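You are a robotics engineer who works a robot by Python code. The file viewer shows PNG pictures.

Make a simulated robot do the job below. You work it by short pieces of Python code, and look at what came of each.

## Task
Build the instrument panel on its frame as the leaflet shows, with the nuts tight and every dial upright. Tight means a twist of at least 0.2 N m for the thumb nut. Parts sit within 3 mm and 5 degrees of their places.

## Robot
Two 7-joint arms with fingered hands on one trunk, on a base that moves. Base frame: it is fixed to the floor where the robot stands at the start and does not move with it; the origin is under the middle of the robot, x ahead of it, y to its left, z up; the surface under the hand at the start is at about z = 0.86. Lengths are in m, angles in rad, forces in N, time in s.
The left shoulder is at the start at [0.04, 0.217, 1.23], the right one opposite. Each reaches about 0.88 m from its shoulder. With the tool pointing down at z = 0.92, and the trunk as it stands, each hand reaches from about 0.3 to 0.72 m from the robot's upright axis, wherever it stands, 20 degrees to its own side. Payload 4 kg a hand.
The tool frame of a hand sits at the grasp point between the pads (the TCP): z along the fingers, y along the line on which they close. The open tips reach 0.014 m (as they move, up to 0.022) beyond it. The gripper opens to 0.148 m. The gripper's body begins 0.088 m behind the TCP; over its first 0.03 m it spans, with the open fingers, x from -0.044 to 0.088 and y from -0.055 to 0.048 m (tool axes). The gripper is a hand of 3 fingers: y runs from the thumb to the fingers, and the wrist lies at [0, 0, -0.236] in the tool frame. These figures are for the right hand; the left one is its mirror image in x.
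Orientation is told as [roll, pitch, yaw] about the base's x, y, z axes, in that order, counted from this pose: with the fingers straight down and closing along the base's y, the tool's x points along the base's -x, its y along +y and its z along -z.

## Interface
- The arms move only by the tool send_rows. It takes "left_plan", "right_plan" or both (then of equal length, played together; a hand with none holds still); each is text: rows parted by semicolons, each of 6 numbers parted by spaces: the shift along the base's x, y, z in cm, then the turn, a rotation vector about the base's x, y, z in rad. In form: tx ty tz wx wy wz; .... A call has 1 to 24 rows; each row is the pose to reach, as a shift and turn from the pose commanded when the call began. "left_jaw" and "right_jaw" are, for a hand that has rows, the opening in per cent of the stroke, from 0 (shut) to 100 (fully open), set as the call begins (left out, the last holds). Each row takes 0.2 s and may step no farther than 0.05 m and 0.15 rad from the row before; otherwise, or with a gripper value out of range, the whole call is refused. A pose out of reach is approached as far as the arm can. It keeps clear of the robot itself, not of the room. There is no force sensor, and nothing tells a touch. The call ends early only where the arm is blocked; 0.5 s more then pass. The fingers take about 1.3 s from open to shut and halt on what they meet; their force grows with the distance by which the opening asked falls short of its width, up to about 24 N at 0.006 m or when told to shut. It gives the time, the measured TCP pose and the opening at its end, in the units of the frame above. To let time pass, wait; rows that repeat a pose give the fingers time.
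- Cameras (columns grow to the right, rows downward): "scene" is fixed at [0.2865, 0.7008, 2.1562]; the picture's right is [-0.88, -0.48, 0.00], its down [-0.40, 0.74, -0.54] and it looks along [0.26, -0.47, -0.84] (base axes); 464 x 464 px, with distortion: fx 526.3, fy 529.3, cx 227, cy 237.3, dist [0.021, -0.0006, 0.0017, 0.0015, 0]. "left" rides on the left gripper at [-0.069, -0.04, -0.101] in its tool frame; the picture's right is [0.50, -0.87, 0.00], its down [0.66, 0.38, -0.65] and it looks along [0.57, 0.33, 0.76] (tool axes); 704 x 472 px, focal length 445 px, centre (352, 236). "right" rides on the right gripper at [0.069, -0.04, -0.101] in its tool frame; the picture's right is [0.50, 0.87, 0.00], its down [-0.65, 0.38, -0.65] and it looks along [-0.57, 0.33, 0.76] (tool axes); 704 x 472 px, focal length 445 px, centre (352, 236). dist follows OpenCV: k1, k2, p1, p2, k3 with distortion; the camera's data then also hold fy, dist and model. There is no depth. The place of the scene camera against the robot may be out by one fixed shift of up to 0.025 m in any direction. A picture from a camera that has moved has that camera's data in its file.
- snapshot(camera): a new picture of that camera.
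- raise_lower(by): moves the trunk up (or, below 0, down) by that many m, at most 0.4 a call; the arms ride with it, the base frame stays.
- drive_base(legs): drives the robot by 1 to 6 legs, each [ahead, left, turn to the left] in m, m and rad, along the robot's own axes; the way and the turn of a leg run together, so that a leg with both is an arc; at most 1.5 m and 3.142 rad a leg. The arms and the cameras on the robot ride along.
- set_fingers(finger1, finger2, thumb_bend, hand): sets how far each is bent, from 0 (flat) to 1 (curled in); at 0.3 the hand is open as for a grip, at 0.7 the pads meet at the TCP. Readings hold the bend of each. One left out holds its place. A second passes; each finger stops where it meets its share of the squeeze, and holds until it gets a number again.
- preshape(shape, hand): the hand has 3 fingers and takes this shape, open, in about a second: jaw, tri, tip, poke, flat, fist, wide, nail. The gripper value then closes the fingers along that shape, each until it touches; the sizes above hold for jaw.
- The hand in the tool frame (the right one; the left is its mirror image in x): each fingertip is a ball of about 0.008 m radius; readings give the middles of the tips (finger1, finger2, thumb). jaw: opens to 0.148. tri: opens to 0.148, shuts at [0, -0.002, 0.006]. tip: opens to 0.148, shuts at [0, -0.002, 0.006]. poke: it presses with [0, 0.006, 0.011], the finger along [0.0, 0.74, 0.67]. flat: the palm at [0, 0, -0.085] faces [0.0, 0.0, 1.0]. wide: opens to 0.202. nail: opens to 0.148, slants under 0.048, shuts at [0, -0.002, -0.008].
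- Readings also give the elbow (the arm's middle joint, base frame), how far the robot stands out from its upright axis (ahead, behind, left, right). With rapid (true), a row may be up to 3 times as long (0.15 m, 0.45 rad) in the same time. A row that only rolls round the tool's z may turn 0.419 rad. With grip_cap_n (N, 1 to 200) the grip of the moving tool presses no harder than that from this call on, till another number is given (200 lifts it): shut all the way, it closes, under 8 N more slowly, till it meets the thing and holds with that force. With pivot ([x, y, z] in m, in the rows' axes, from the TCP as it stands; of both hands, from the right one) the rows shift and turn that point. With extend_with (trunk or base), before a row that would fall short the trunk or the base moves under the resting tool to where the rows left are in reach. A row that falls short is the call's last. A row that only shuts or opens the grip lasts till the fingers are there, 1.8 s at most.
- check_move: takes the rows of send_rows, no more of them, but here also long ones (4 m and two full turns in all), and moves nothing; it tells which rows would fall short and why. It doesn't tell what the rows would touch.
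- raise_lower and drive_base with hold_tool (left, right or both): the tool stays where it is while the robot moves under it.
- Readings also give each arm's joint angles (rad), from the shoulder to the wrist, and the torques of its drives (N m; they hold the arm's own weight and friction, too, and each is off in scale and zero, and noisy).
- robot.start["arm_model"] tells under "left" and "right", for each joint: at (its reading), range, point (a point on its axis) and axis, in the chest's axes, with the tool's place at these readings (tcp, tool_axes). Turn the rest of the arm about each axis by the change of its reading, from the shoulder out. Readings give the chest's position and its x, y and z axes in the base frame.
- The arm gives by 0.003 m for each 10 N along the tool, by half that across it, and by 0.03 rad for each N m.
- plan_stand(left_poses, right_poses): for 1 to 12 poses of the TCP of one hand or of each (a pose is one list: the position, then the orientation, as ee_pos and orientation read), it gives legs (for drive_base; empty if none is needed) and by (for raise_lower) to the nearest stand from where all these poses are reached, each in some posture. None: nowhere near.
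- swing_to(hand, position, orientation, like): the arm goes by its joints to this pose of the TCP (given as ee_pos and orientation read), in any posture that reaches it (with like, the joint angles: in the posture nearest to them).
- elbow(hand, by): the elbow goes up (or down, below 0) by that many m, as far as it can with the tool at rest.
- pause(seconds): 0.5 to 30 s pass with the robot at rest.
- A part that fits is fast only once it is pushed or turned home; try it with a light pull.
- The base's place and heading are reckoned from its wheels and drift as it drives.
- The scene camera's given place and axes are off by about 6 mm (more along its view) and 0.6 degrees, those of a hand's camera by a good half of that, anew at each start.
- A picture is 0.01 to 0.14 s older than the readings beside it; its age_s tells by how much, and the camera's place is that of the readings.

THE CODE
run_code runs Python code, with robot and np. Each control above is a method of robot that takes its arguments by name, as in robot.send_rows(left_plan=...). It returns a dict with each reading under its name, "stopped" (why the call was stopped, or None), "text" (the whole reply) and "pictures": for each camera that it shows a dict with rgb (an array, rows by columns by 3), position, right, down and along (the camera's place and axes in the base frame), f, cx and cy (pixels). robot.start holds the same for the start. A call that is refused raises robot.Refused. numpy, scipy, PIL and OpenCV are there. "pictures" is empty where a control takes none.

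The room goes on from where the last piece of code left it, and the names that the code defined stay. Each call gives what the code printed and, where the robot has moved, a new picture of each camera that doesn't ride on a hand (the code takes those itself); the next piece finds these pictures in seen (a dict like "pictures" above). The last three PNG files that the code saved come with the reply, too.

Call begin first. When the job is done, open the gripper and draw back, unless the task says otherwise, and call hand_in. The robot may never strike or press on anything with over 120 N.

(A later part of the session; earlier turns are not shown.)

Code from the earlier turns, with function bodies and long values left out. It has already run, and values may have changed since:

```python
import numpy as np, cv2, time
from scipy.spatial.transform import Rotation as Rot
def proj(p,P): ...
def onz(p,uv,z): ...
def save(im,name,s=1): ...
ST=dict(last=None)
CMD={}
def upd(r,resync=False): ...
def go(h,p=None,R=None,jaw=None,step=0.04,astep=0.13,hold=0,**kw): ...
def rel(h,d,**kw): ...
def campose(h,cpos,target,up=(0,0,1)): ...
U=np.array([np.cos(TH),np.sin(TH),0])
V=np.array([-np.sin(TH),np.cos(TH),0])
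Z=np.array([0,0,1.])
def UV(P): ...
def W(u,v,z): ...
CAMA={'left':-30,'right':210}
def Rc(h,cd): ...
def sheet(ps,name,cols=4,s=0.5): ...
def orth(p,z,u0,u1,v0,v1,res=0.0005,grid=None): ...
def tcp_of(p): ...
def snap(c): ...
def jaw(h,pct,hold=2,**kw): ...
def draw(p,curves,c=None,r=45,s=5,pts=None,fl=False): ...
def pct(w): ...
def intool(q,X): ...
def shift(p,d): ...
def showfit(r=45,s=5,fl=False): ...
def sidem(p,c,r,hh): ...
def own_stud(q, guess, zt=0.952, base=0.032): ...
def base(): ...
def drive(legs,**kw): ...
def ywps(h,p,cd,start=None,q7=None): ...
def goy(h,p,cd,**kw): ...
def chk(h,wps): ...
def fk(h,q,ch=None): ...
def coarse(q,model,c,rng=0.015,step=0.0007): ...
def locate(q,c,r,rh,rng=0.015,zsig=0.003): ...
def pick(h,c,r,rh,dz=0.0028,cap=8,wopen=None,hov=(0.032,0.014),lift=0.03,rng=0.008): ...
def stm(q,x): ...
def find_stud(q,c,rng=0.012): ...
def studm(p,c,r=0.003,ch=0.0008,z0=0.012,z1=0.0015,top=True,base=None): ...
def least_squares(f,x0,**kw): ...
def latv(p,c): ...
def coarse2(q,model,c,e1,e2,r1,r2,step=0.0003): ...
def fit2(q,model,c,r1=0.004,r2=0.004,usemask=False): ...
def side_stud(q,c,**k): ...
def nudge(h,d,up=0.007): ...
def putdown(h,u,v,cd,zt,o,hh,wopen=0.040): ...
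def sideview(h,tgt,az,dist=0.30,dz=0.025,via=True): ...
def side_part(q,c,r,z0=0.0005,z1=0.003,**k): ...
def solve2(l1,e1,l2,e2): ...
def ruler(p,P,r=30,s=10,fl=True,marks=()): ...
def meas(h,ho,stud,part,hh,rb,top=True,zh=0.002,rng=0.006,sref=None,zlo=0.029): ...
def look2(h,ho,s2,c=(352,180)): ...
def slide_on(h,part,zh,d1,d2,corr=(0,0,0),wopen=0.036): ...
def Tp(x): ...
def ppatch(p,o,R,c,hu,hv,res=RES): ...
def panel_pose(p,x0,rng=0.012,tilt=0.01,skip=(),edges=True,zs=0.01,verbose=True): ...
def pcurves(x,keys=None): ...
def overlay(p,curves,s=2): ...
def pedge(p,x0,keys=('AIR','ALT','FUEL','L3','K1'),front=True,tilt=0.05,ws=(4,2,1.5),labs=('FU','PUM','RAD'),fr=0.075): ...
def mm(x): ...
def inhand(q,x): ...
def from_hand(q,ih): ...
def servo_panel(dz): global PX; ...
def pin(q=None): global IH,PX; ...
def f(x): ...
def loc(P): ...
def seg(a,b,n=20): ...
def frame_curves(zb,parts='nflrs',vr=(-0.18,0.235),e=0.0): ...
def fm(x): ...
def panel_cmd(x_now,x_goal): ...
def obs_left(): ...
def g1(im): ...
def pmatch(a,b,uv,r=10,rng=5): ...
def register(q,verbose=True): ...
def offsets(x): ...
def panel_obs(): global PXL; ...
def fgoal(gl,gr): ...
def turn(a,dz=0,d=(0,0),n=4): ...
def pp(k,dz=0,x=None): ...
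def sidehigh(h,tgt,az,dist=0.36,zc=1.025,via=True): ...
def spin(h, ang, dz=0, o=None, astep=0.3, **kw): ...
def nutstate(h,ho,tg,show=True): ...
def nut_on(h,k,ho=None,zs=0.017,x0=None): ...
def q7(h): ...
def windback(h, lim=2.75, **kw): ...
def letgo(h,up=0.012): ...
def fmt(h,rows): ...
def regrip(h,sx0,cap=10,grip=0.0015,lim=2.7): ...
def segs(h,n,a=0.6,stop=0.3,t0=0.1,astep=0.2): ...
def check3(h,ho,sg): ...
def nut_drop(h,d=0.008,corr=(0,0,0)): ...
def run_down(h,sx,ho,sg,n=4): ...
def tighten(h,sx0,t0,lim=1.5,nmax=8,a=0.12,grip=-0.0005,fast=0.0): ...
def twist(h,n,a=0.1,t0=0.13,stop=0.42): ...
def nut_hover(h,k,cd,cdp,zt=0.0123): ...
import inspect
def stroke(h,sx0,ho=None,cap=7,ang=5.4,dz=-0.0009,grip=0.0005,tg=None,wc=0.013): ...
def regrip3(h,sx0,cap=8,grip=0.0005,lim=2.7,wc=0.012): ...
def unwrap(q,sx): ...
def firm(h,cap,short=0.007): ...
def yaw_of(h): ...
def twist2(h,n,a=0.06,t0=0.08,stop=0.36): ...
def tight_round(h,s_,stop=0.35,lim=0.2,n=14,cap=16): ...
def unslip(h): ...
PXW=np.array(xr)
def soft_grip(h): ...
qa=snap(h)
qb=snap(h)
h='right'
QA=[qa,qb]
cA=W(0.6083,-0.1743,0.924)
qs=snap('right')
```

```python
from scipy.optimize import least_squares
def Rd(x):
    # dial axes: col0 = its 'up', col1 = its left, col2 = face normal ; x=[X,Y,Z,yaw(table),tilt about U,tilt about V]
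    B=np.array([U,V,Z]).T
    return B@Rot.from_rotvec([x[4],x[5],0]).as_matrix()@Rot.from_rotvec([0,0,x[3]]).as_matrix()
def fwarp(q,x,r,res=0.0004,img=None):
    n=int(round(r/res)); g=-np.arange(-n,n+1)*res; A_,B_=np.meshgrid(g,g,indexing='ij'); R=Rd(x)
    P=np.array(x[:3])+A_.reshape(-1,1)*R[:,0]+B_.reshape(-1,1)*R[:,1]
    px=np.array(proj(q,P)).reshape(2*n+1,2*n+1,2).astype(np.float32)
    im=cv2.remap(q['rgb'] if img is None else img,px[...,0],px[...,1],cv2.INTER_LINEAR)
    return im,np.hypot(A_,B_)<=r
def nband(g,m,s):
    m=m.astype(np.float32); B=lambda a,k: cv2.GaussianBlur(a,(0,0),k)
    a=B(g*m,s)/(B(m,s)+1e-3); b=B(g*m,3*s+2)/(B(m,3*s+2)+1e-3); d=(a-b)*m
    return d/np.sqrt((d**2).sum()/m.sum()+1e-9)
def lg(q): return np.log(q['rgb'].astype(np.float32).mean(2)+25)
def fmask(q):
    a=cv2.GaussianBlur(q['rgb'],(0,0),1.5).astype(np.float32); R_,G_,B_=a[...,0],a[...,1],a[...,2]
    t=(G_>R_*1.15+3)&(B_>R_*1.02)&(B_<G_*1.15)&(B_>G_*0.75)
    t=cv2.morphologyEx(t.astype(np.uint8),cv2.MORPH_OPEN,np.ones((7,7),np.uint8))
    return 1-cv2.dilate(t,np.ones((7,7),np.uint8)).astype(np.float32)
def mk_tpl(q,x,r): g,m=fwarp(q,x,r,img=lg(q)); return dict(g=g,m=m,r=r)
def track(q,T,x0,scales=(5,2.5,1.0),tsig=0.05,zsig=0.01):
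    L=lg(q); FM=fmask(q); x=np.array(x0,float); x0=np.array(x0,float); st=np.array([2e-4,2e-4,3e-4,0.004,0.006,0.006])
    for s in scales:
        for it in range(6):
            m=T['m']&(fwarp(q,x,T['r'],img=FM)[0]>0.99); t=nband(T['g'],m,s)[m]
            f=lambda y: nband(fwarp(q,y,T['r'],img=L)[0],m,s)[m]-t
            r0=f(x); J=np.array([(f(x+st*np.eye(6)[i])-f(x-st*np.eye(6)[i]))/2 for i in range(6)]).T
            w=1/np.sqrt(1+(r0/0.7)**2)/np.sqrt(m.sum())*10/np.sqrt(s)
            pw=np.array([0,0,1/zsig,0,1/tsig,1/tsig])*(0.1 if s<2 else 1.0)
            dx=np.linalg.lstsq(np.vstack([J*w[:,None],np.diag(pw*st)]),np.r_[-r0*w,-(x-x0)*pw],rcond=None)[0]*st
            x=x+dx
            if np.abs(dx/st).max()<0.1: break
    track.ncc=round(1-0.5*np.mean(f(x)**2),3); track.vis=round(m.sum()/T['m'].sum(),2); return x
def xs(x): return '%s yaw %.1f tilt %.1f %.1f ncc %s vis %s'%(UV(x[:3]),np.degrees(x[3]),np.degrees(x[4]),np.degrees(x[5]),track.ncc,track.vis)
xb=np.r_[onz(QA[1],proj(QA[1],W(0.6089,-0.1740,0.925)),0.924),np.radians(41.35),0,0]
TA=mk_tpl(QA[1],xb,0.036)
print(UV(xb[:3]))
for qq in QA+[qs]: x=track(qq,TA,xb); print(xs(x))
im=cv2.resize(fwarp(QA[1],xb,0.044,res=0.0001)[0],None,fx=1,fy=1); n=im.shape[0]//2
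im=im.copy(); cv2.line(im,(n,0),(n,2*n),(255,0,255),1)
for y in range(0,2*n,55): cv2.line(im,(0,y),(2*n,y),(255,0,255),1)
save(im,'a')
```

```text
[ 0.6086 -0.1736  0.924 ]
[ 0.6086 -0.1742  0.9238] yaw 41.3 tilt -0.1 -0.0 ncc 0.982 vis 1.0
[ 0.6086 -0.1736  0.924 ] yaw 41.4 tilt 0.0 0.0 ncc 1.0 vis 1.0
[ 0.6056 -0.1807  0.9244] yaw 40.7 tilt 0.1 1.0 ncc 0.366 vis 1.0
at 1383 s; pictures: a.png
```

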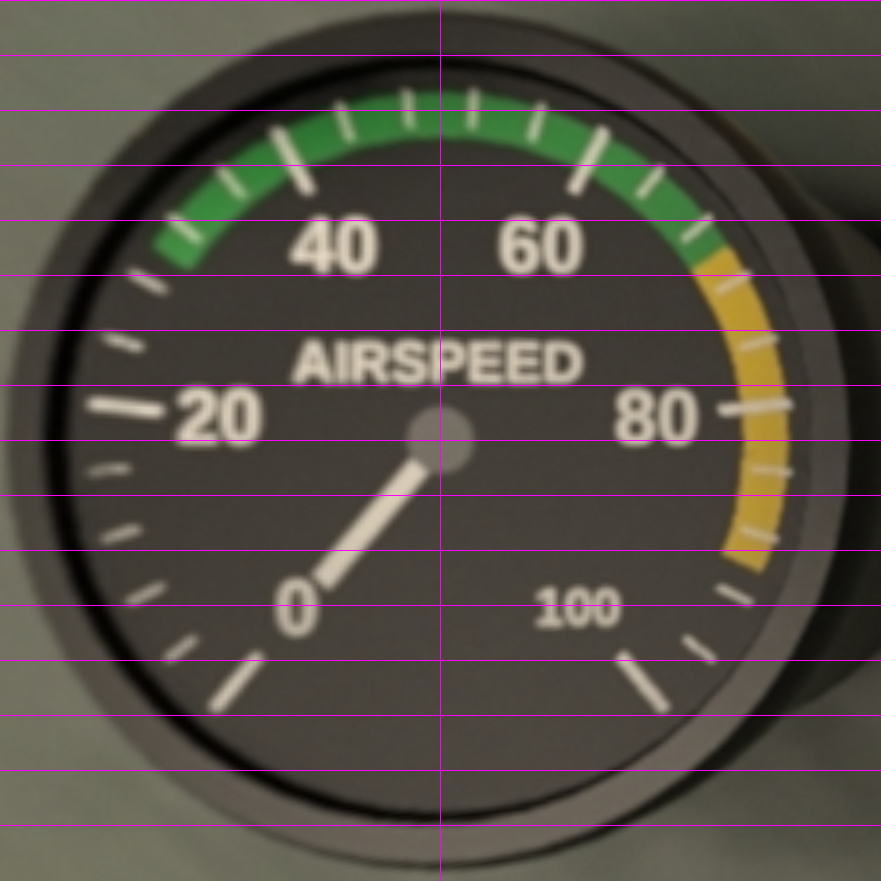

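```python
h='right'
rel(h,[0,0,0.10],step=0.03)
goy(h,W(0.59,-0.20,1.08),40,step=0.04)
upd(robot.preshape(shape='tri',hand=h),True); jaw(h,pct(0.108),hold=2)
go(h,xb[:3]+[0,0,0.06],step=0.02)
q=snap(h); x=track(q,TA,xb); print(xs(x))
d=x[:3]-tcp_of(q)[0]; rel(h,[d[0],d[1],d[2]+0.022],step=0.01)
q=snap(h); x=track(q,TA,x); print(xs(x),(intool(q,x[:3])*1000).round(1),q7(h))
save(draw(q,[],(352,236),352,1.5),'a')
```

```text
Traceback (most recent call last):
  File "code44", line 8, in ywps
    return [(p0+(p-p0)*i/n,Rc(h,c0+dl*i/n)) for i in range(1,n+1)]
                           ~~^^^^^^^^^^^^^
  File "code18", line 5, in Rc
    def Rc(h,cd): return Rt(cd-CAMA[h])   # tool down, camera on side cd (deg, table frame) of the TCP
                         ~~^^^^^^^^^^^^
  File "code18", line 3, in Rt
    def Rt(a): return Rd(TH+np.radians(a))
                      ~~^^^^^^^^^^^^^^^^^^
  File "code171", line 5, in Rd
    return B@Rot.from_rotvec([x[4],x[5],0]).as_matrix()@Rot.from_rotvec([0,0,x[3]]).as_matrix()
                              ~^^^
IndexError: invalid index to scalar variable.
at 1385 s; pictures: scene
```

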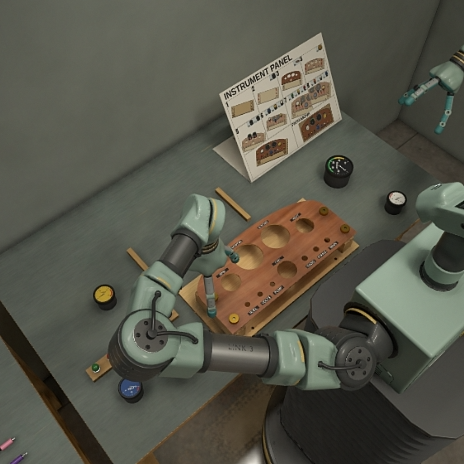

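```python
import types
def Rdial(x):
    B=np.array([U,V,Z]).T
    return B@Rot.from_rotvec([x[4],x[5],0]).as_matrix()@Rot.from_rotvec([0,0,x[3]]).as_matrix()
def fwarp(q,x,r,res=0.0004,img=None):
    n=int(round(r/res)); g=-np.arange(-n,n+1)*res; A_,B_=np.meshgrid(g,g,indexing='ij'); R=Rdial(x)
    P=np.array(x[:3])+A_.reshape(-1,1)*R[:,0]+B_.reshape(-1,1)*R[:,1]
    px=np.array(proj(q,P)).reshape(2*n+1,2*n+1,2).astype(np.float32)
    im=cv2.remap(q['rgb'] if img is None else img,px[...,0],px[...,1],cv2.INTER_LINEAR)
    return im,np.hypot(A_,B_)<=r
def Rd(a): return Rot.from_rotvec([0,0,a]).as_matrix()@np.diag([-1.,1,-1])
print(CAMA,Rc('left',35).round(3))
def allnames(c):
    s=set(c.co_names)
    for k in c.co_consts:
        if isinstance(k,types.CodeType): s|=allnames(k)
    return s
new={'Rd','fwarp','nband','lg','fmask','mk_tpl','track','xs','unwrap','firm','yaw_of','TA','QA','xb','cA','n4','im','im2','d','s_','x','y','n','cs','qs','qa','qb','az','cd','h','p','R','o','q','r','i','w_','c_','sx','xr','r_','qq','unslip','soft_grip'}
for k,f in list(globals().items()):
    if isinstance(f,types.FunctionType) and f.__code__.co_filename.startswith('code'):
        c=allnames(f.__code__)&new
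        if c: print(k,f.__code__.co_filename,c)
```

```text
{'left': -30, 'right': 210} [[-0.719 -0.695  0.   ]
 [-0.695  0.719  0.   ]
 [ 0.     0.    -1.   ]]
fmt code105 {'r_'}
play code25 {'r_'}
leafview code6 {'n'}
Rt code18 {'Rd'}
track code171 {'track', 'r_', 'nband', 'fmask', 'fwarp', 'lg'}
ba code21 {'r_', 'x'}
circ code29 {'c_'}
sides code29 {'c_'}
efit code29 {'x', 'q', 'c_'}
m code29 {'r_'}
own_stud code39 {'r_'}
coarse code46 {'c_'}
pick code47 {'q'}
find_stud code49 {'r_'}
coarse2 code54 {'c_'}
solve2 code65 {'r_'}
f code86 {'r_'}
panel_pose code73 {'r_', 'x'}
pedge code75 {'c_'}
mm code75 {'c_'}
from_hand code75 {'r_'}
servo_panel code79 {'q'}
pin code81 {'q'}
loc code86 {'o', 'R'}
register code89 {'r_', 'x'}
panel_obs code89 {'q'}
fgoal code90 {'r_'}
nut_hover code124 {'q'}
check3 code111 {'q'}
twist2 code143 {'unwrap'}
tight_round code156 {'firm', 'q'}
mk_tpl code171 {'fwarp', 'lg'}
xs code171 {'track'}
at 1385 s; pictures: none, as the robot has not moved
```

```python
h='right'
goy(h,W(0.59,-0.20,1.08),40,step=0.04)
upd(robot.preshape(shape='tri',hand=h),True); jaw(h,pct(0.108),hold=2)
go(h,xb[:3]+[0,0,0.06],step=0.02)
q=snap(h); x=track(q,TA,xb); print(xs(x))
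d=x[:3]-tcp_of(q)[0]; rel(h,[d[0],d[1],d[2]+0.022],step=0.01)
q=snap(h); x=track(q,TA,x); print(xs(x),(intool(q,x[:3])*1000).round(1),q7(h))
save(draw(q,[],(352,236),352,1.5),'a')
```

```text
[ 0.6069 -0.1727  0.9228] yaw 41.1 tilt 0.0 -0.1 ncc 0.975 vis 1.0
[ 0.6078 -0.1739  0.9236] yaw 41.1 tilt 0.2 -0.1 ncc 0.957 vis 1.0 [ 0.2  0.5 22.2] -1.56
at 1396 s; pictures: scene, a.png
```

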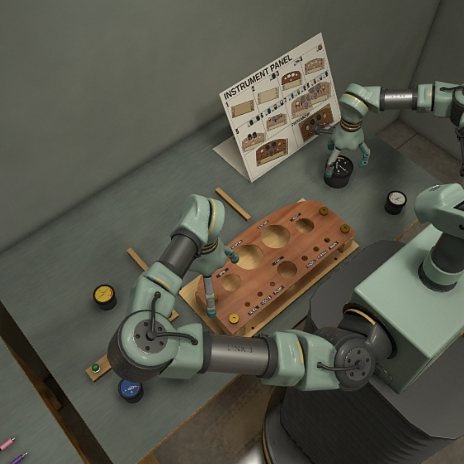

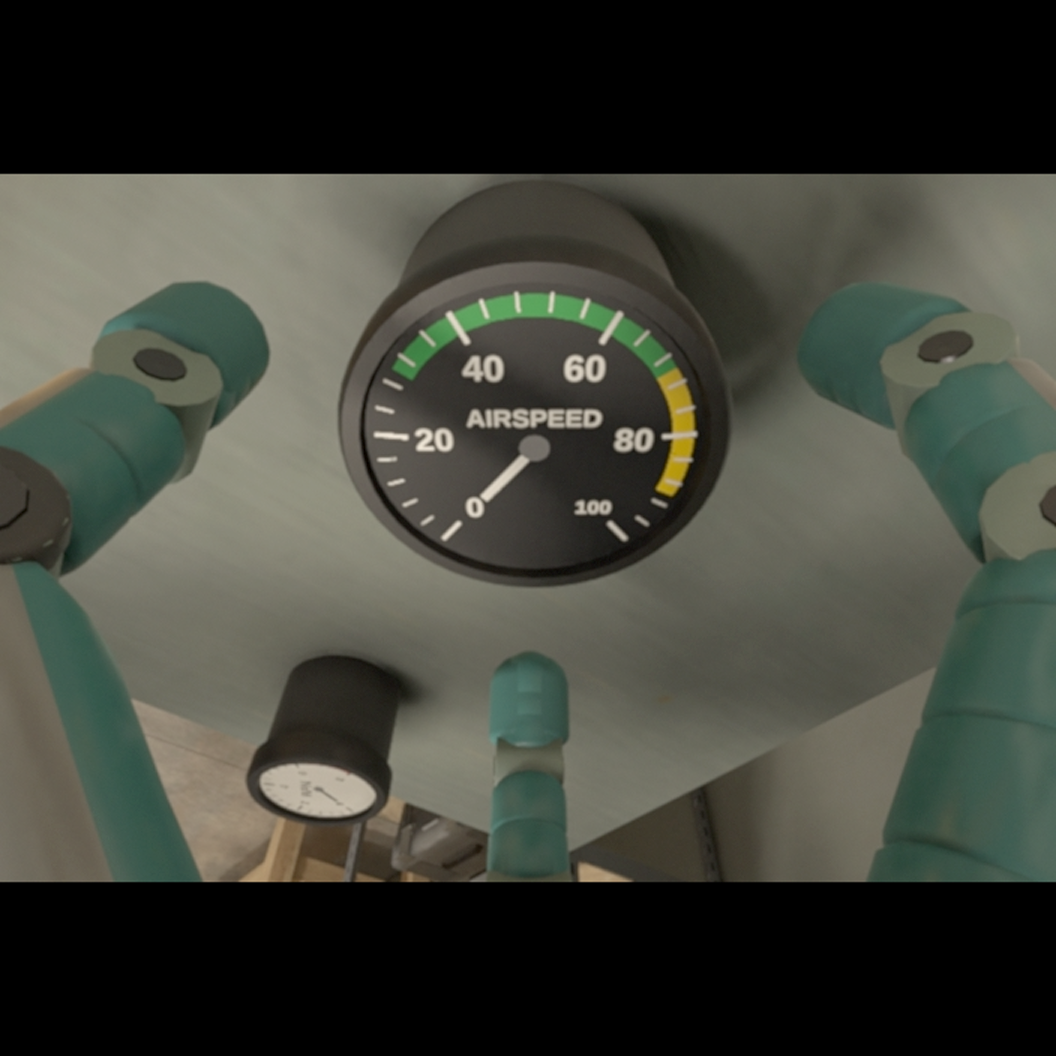

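```python
def inhand(q,x):
    p,R=tcp_of(q); Rl=R.T@Rdial(x); return R.T@(x[:3]-p),Rl
def fromhand(q,o,Rl):
    p,R=tcp_of(q); Rw=np.array([U,V,Z])@R@Rl; nrm=Rw[:,2]; tv=np.cross([0,0,1],nrm); Ry=Rot.from_rotvec(tv).as_matrix().T@Rw
    return np.r_[p+R@o,np.arctan2(Ry[1,0],Ry[0,0]),tv[0],tv[1]]
def dsee(h,T,pr=True):
    q=snap(h); x=track(q,T,fromhand(q,*DH[h])); DH[h]=inhand(q,x)
    if pr: print(xs(x),'in hand',(DH[h][0]*1000).round(1),'w',ST['last'][h+'_width'])
    return q,x
DH={}
d=x[:3]-tcp_of(q)[0]; rel(h,[d[0],d[1],d[2]+0.003],step=0.005)
q=snap(h); x=track(q,TA,x); DH[h]=inhand(q,x); print(xs(x),(DH[h][0]*1000).round(1))
for w_,c_ in [(0.092,7),(0.087,10),(0.083,14),(0.079,14)]:
    jaw(h,pct(w_),hold=3,grip_cap_n=c_); q,x=dsee(h,TA); print('   ',ST['last'][h+'_fingertips'])
rel(h,[0,0,0.006],step=0.003); q,x=dsee(h,TA)
save(draw(q,[],(352,236),352,1.5),'a')
```

```text
[ 0.6076 -0.1737  0.9233] yaw 41.1 tilt 0.2 -0.0 ncc 0.948 vis 1.0 [ 0.5 -0.2  3.1]
[ 0.6075 -0.1736  0.9238] yaw 41.1 tilt 0.2 -0.0 ncc 0.949 vis 1.0 in hand [ 0.5 -0.3  2.3] w 0.0913
    [[0.0466, 0.0267, 0.0069], [-0.0459, 0.0269, 0.0061], [-0.0007, -0.0538, 0.0056]]
[ 0.6075 -0.1737  0.9238] yaw 41.1 tilt 0.2 0.0 ncc 0.949 vis 1.0 in hand [ 0.5 -0.2  2.4] w 0.0866
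    [[0.044, 0.0259, 0.0053], [-0.0441, 0.0257, 0.0065], [0.0, -0.0521, 0.0063]]
[ 0.6076 -0.1735  0.9238] yaw 41.1 tilt 0.2 0.1 ncc 0.948 vis 1.0 in hand [ 0.4 -0.1  2.6] w 0.0843
    [[0.043, 0.0249, 0.0066], [-0.0438, 0.0253, 0.0064], [0.0001, -0.0505, 0.0057]]
[ 0.6076 -0.1735  0.9238] yaw 41.3 tilt 0.1 -0.0 ncc 0.948 vis 1.0 in hand [0.3 0.1 2.2] w 0.0804
    [[0.0424, 0.0235, 0.0063], [-0.0424, 0.0241, 0.0056], [0.0, -0.0478, 0.0057]]
[ 0.6083 -0.1731  0.9288] yaw 41.3 tilt 0.3 0.2 ncc 0.948 vis 1.0 in hand [ 0.4 -0.1  2.5] w 0.0806
at 1403 s; pictures: scene, a.png
```

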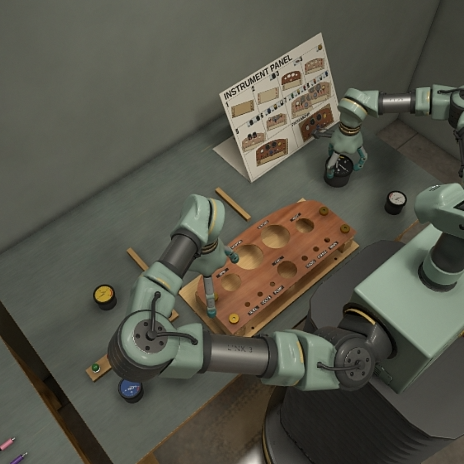

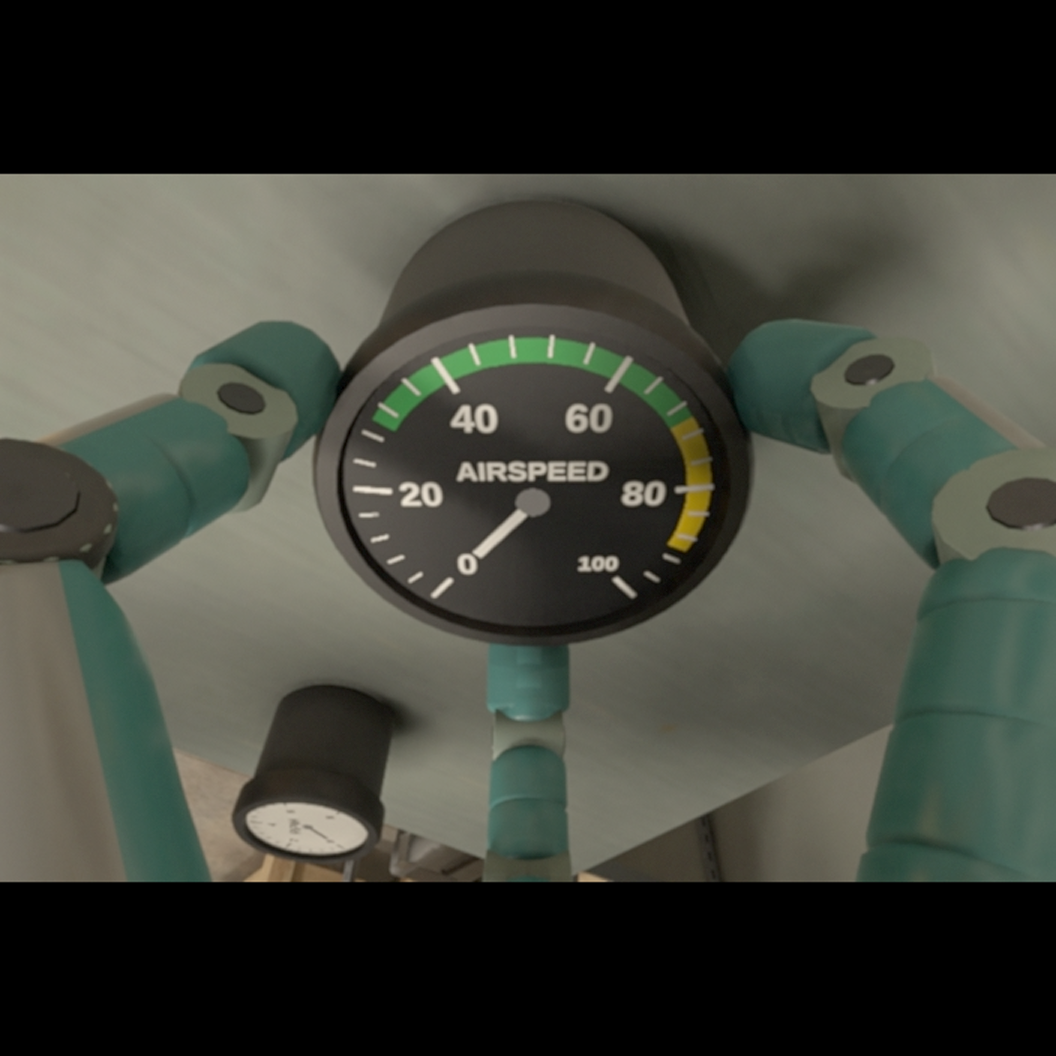

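```python
upd(robot.pause(seconds=3)); q,x=dsee(h,TA)
jaw(h,pct(0.075),hold=3,grip_cap_n=12); q,x=dsee(h,TA); print(ST['last'][h+'_fingertips'])
upd(robot.pause(seconds=3)); q,x=dsee(h,TA)
rel(h,[0,0,0.02],step=0.005); q,x=dsee(h,TA); print(ST['last'][h+'_joint torques'])
```

```text
[ 0.6086 -0.1744  0.9302] yaw 41.4 tilt 0.4 0.1 ncc 0.948 vis 1.0 in hand [0.5 0.1 2.5] w 0.0806
[ 0.6084 -0.1747  0.9301] yaw 41.0 tilt 0.2 -0.0 ncc 0.949 vis 1.0 in hand [0.2 0.4 2.5] w 0.0793
[[0.0403, 0.025, 0.0064], [-0.0415, 0.0243, 0.0056], [-0.0004, -0.0474, 0.0066]]
[ 0.6089 -0.1746  0.9301] yaw 41.6 tilt 0.1 -0.1 ncc 0.949 vis 1.0 in hand [0.7 0.3 2.5] w 0.0792
[ 0.6086 -0.174   0.9497] yaw 41.6 tilt 0.1 -0.1 ncc 0.948 vis 1.0 in hand [0.7 0.3 2.5] w 0.0792
[18.77, -1.88, 9.99, -1.74, 0.1, -0.03, 0.01]
at 1411 s; pictures: scene
```

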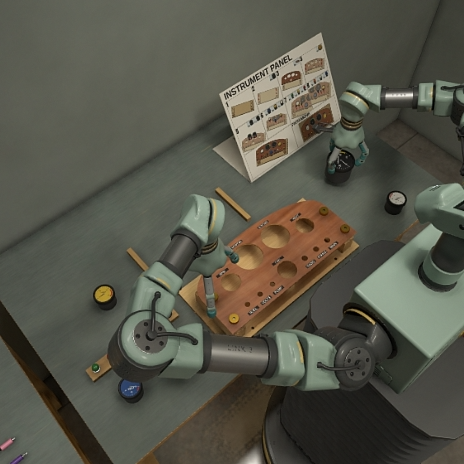

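```python
h='right'
rel(h,[0,0,0.11],step=0.02)
sidehigh('left',pp('AIR',0.01),90,dist=0.33)
goy(h,pp('AIR',0.12)-0.09*V,0,step=0.03)
q,x=dsee(h,TA); ql=snap('left')
xr=panel_pose(q,PXW,rng=0.008,tilt=0.002); xl=panel_pose(ql,PXW,rng=0.008,tilt=0.002)
sheet([draw(q,[],(352,236),352,1),draw(ql,[],(352,236),352,1,fl=True)],'a',2,1)
```

```text
observer tips [[0.464, 0.484, 0.984], [0.535, 0.403, 1.077], [0.607, 0.484, 0.984]]
[0.5356 0.1705 1.0607] yaw 1.5 tilt -0.6 -0.3 ncc 0.933 vis 1.0 in hand [0.8 0.3 2.6] w 0.0792
labels ['HEAT', 'VOL', 'MAI'] rms 0.02 pose [ 0.4598  0.2079  0.9424  0.0279 -0.0002 -0.0013]
labels ['AIR', 'RPM', 'FU2'] rms 0.01 pose [ 0.4598  0.2083  0.9422  0.0224  0.0002 -0.0025]
at 1421 s; pictures: scene, a.png
```

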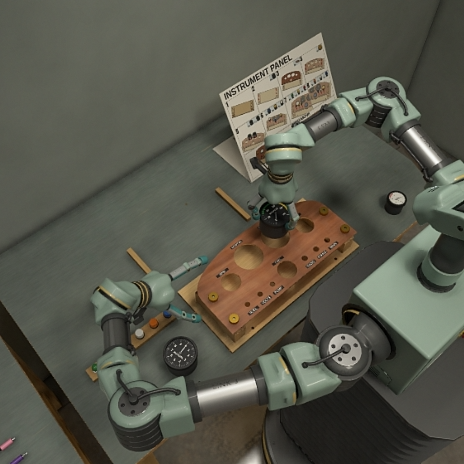

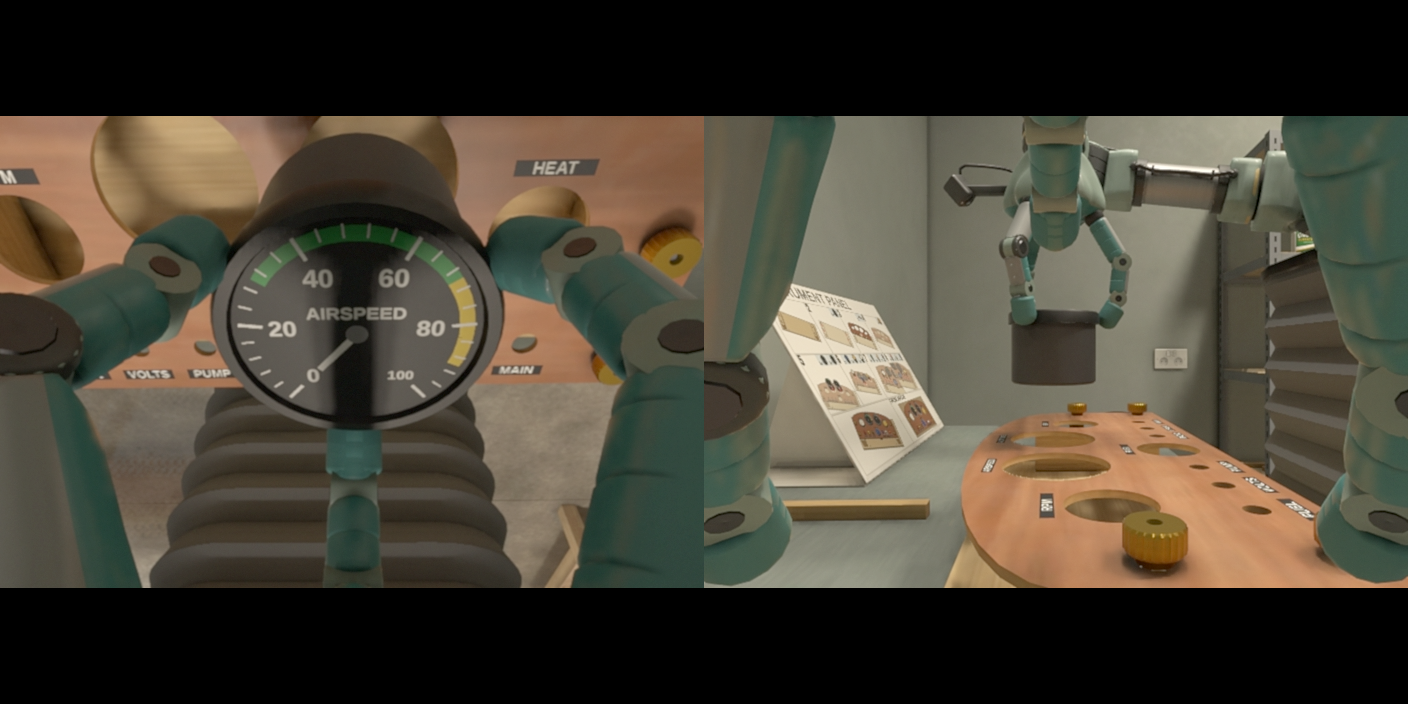

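```python
def dgoal(h,q,x,tgt,yaw):
    # commanded pose that brings the held part (seen at x) to tgt with that yaw, level
    p,R=tcp_of(q); xt=np.r_[tgt,yaw,0,0]; dR=Rdial(xt)@Rdial(x).T
    pc,Rcm=CMD[h]; o=R.T@(x[:3]-p)
    Rn=dR@Rcm; pn=pc+((tgt-dR@R@o)-p); return pn,Rn
PYAW=0.023
PXW=np.array(xr); PXW[3]=0.025
HA=0.066
go(h,*dgoal(h,q,x,pp('AIR',HA+0.03),PYAW),step=0.02); q,x=dsee(h,TA)
go(h,*dgoal(h,q,x,pp('AIR',HA+0.008),PYAW),step=0.005); q,x=dsee(h,TA); ql=snap('left')
xr=panel_pose(q,PXW,rng=0.005,tilt=0.002); xl=panel_pose(ql,PXW,rng=0.005,tilt=0.002)
foot=x[:3]-HA*Rdial(x)[:,2]
print('foot-hole',UV(foot-pp('AIR',0,xr))*1000)
def ring(c,r,n=60,a0=0,a1=360): a=np.radians(np.linspace(a0,a1,n)); return np.array(c)+r*(np.outer(np.cos(a),U)+np.outer(np.sin(a),V))
sheet([draw(q,[ring(foot,0.040),ring(pp('AIR',0,xr),0.0406)],(352,120),120,4),draw(ql,[ring(foot,0.040),ring(pp('AIR',0,xl),0.0406)],proj(ql,foot),80,6,fl=True)],'a',2,1)
```

```text
[0.5332 0.2597 1.0384] yaw 1.6 tilt -0.2 0.0 ncc 0.957 vis 1.0 in hand [0.8 0.3 2.6] w 0.0792
[0.533  0.2594 1.0173] yaw 1.1 tilt -0.2 0.1 ncc 0.938 vis 1.0 in hand [0.8 0.3 2.6] w 0.0792
labels ['RPM', 'FU2', 'VOL', 'RAD'] rms 0.02 pose [ 0.4607  0.208   0.942   0.0271  0.0004 -0.0009]
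labels ['RPM', 'FU2'] rms 0.0 pose [ 0.4595  0.208   0.9422  0.0196 -0.0002 -0.0013]
foot-hole [-1.5 -0.9  9.3]
at 1424 s; pictures: scene, a.png
```

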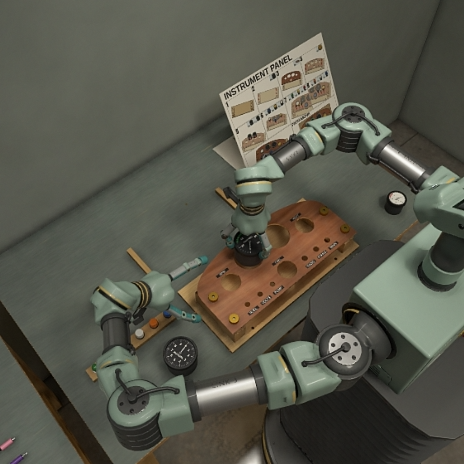

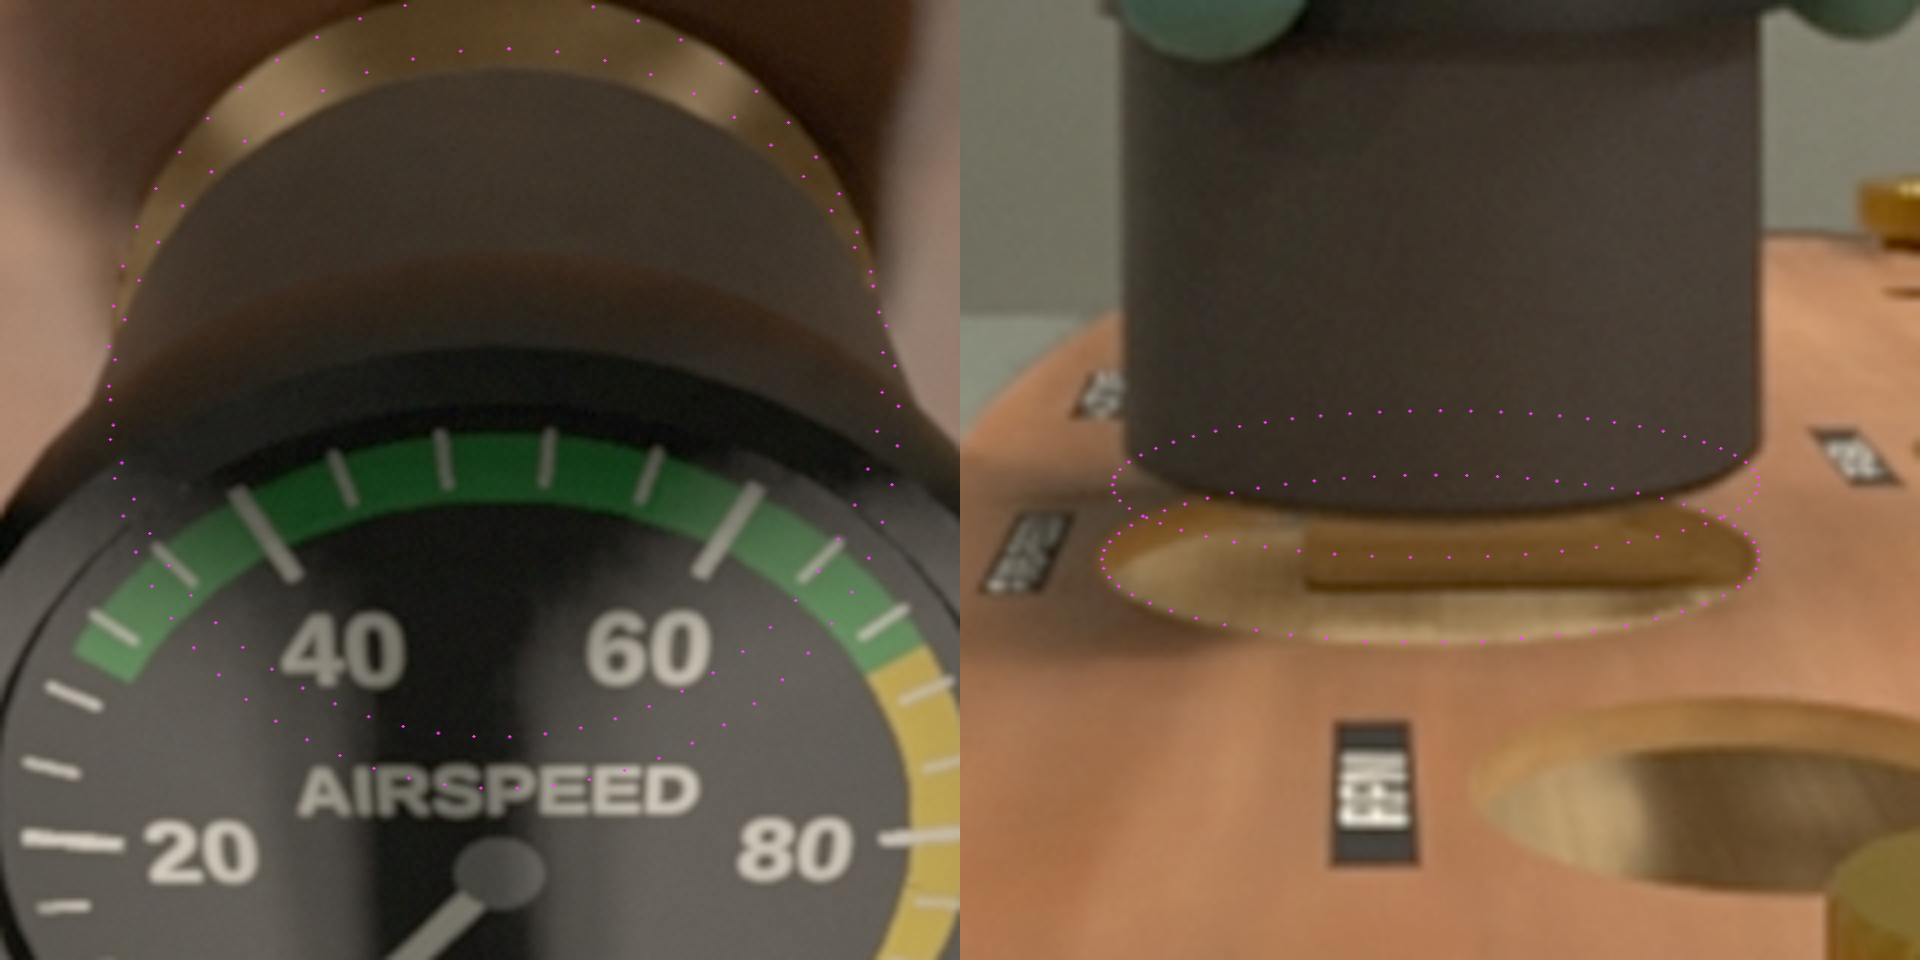

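```python
def dcheck(h,ho,T,k,H,rb,rr=80,s=6):
    q,x=dsee(h,T); ql=snap(ho)
    xr=panel_pose(q,PXW,rng=0.005,tilt=0.002,verbose=False); xr=PXW if xr is None else xr
    foot=x[:3]-H*Rdial(x)[:,2]; print('foot-hole',UV(foot-pp(k,0,xr))*1000,'(panel seen)' if xr is not PXW else '(panel assumed)')
    sheet([draw(q,[],(352,120),120,4),cv2.resize(draw(ql,[],proj(ql,pp(k,0.01)),rr,s,fl=True),(960,960))],'a',2,1)
    return q,x,xr
HA=0.062
nudge(h,W(0.00155,0.0009,-0.010)); q,x,xr=dcheck(h,'left',TA,'AIR',HA,0.0396)
```

```text
[0.5347 0.2607 1.006 ] yaw 1.1 tilt -0.2 0.1 ncc 0.938 vis 1.0 in hand [0.8 0.3 2.6] w 0.0792
foot-hole [0.3 0.2 2.4] (panel seen)
at 1425 s; pictures: scene, a.png
```

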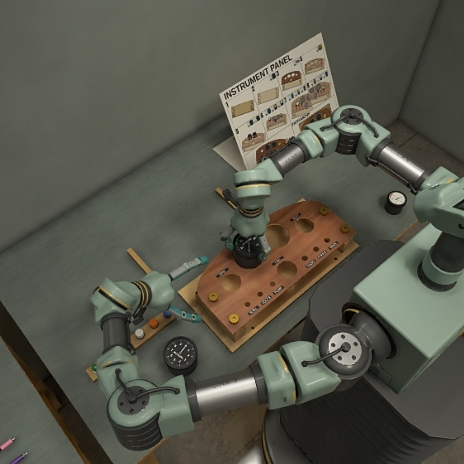

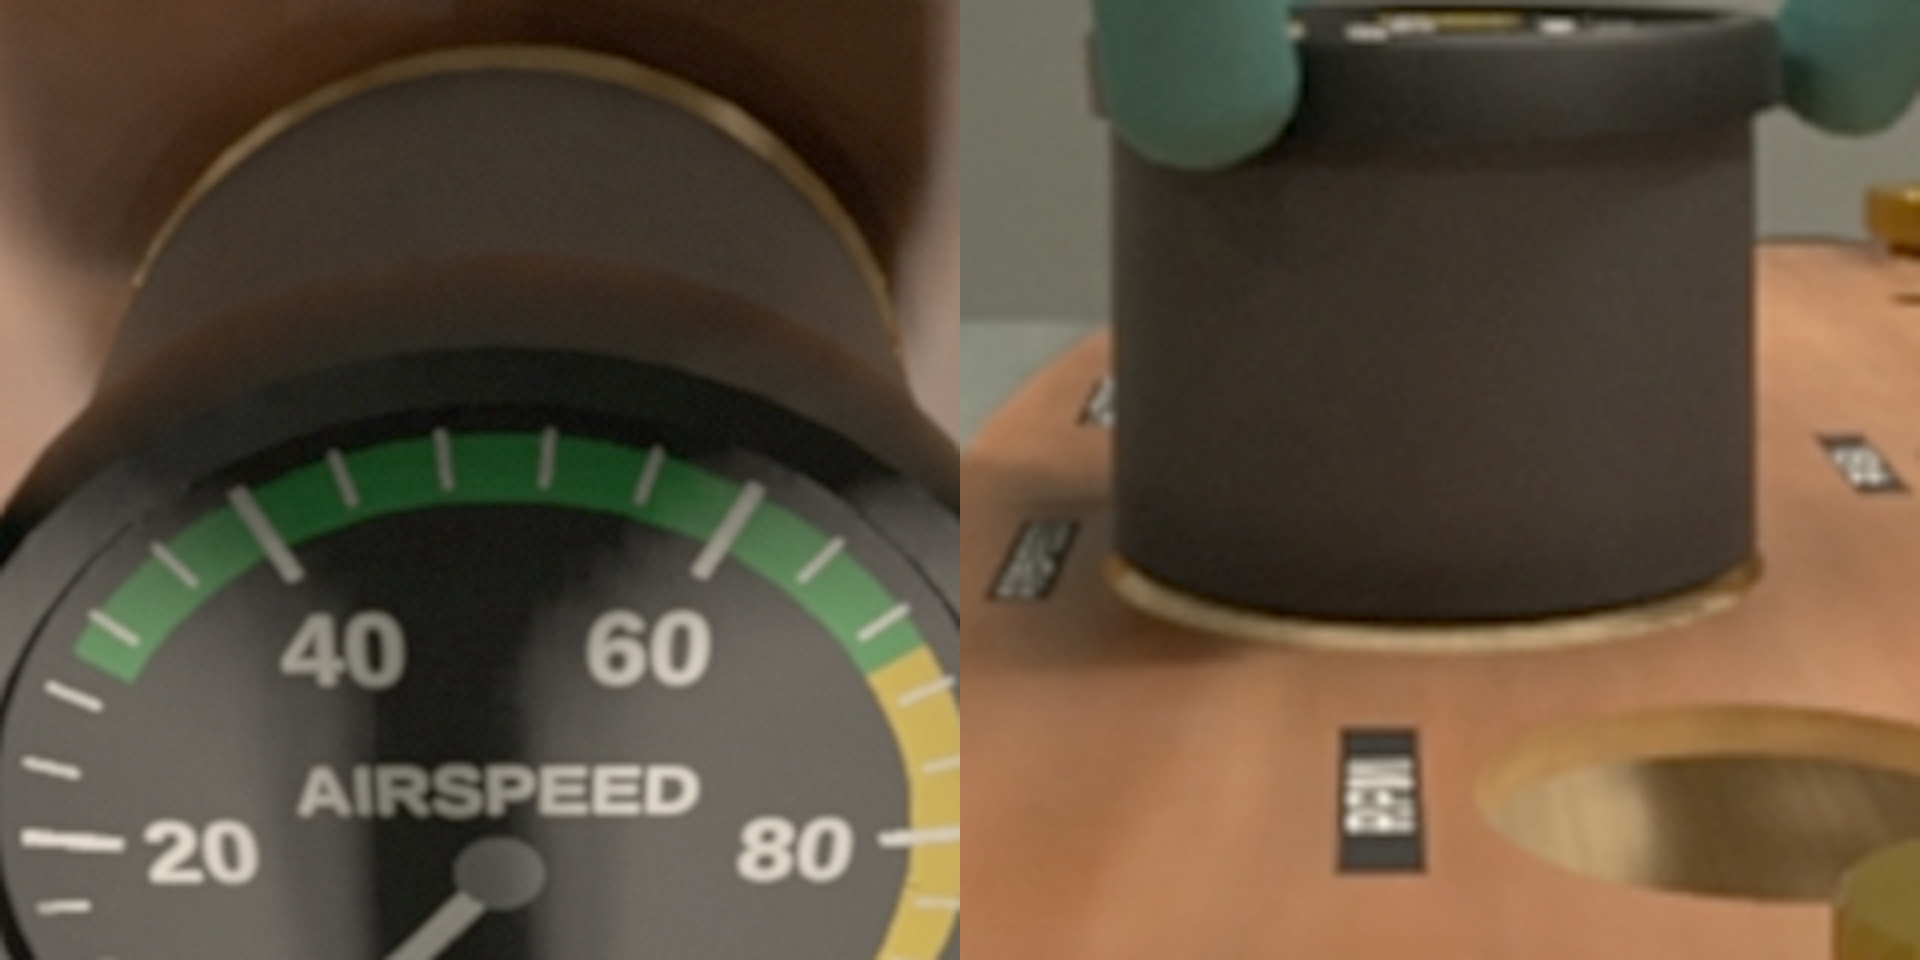

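```python
def dlower(h,T,k,zend,steps=(0.006,0.006,0.012,0.012,0.012,0.012)):
    o0,R0=DH[h]
    for s in steps:
        left=CMD[h][0][2]-zend
        if left<0.0003: break
        rel(h,[0,0,-min(s,left)],step=0.002,free=False); q,x=dsee(h,T); o,R=DH[h]
        lag=tcp_of(q)[0][2]-CMD[h][0][2]; da=np.degrees(np.linalg.norm(Rot.from_matrix(R@R0.T).as_rotvec()[:2])); print('    lag',round(lag*1000,1),'tilt in hand',round(da,1),ST['last'][h+'_joint torques'])
        assert abs(o[2]-o0[2])<0.0012 and lag<0.0025 and da<2.0,'blocked'
    return q,x
q,x=dlower(h,TA,'AIR',0.9422+0.0175)
ql=snap('left'); sheet([draw(q,[],(352,200),200,2.4),cv2.resize(draw(ql,[],proj(ql,pp('AIR',0.01)),80,6,fl=True),(960,960))],'a',2,1)
```

```text
[0.5341 0.2616 0.9992] yaw 1.0 tilt -0.2 0.1 ncc 0.957 vis 1.0 in hand [0.8 0.3 2.6] w 0.079
    lag -0.2 tilt in hand 0.1 [20.09, -0.63, 10.31, -1.75, -0.13, -0.16, 0.1]
[0.5337 0.2603 0.9933] yaw 1.1 tilt -0.2 -0.4 ncc 0.957 vis 1.0 in hand [0.6 0.4 3.5] w 0.075
    lag 0.7 tilt in hand 0.4 [20.5, -0.42, 9.63, -1.37, -0.18, -0.21, 0.12]
[0.5352 0.2611 0.9815] yaw -0.2 tilt -0.1 -0.9 ncc -0.01 vis 0.96 in hand [ 1.2 -0.5  2.5] w 0.073
    lag -0.1 tilt in hand 1.0 [19.26, -0.84, 8.84, -1.59, -0.17, -0.22, 0.01]
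[0.5345 0.2604 0.9696] yaw -0.1 tilt -0.1 -1.0 ncc -0.003 vis 0.99 in hand [ 0.3 -0.4  3.1] w 0.0751
    lag 0.7 tilt in hand 1.1 [19.34, -1.92, 9.08, -1.49, -0.15, -0.21, 0.11]
[0.5361 0.2633 0.9626] yaw -6.8 tilt -0.2 -1.1 ncc 0.055 vis 0.99 in hand [ 0.8 -2.5  3.1] w 0.0751
    lag 5.7 tilt in hand 1.0 [15.41, -1.77, 5.16, -1.45, 0.02, -0.28, 0.07]
Traceback (most recent call last):
  File "code180", line 10, in <module>
    q,x=dlower(h,TA,'AIR',0.9422+0.0175)
        ~~~~~~^^^^^^^^^^^^^^^^^^^^^^^^^^
  File "code180", line 8, in dlower
    assert abs(o[2]-o0[2])<0.0012 and lag<0.0025 and da<2.0,'blocked'
           ^^^^^^^^^^^^^^^^^^^^^^^^^^^^^^^^^^^^^^^^^^^^^^^^
AssertionError: blocked
at 1433 s; pictures: scene
```

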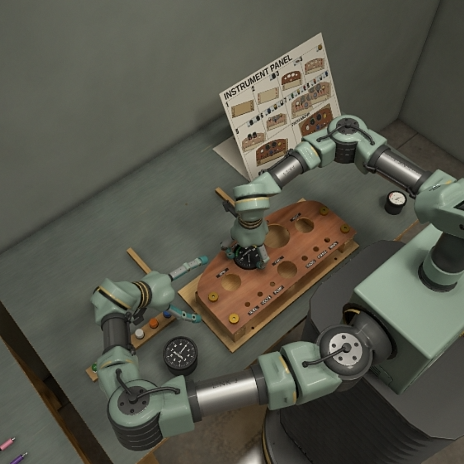

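```python
q0=snap(h); ql0=snap('left')
rel(h,[0,0,0.010],step=0.003,free=False)
q=snap(h); ql=snap('left')
sheet([draw(q0,[],(352,200),200,2),cv2.resize(draw(ql0,[],proj(ql,pp('AIR',0.01)),80,5,fl=True),(800,800)),draw(q,[],(352,200),200,2),cv2.resize(draw(ql,[],proj(ql,pp('AIR',0.01)),80,5,fl=True),(800,800))],'a',2,0.9)
x=track(q,TA,np.r_[pp('AIR',0.0085),PYAW,0,0]); print(xs(x),UV(x[:3]-pp('AIR',0))*1000)
```

```text
[0.5348 0.2601 0.9506] yaw 3.9 tilt -0.1 -0.1 ncc 0.961 vis 1.0 [1.2 0.2 8.2]
at 1434 s; pictures: scene, a.png
```

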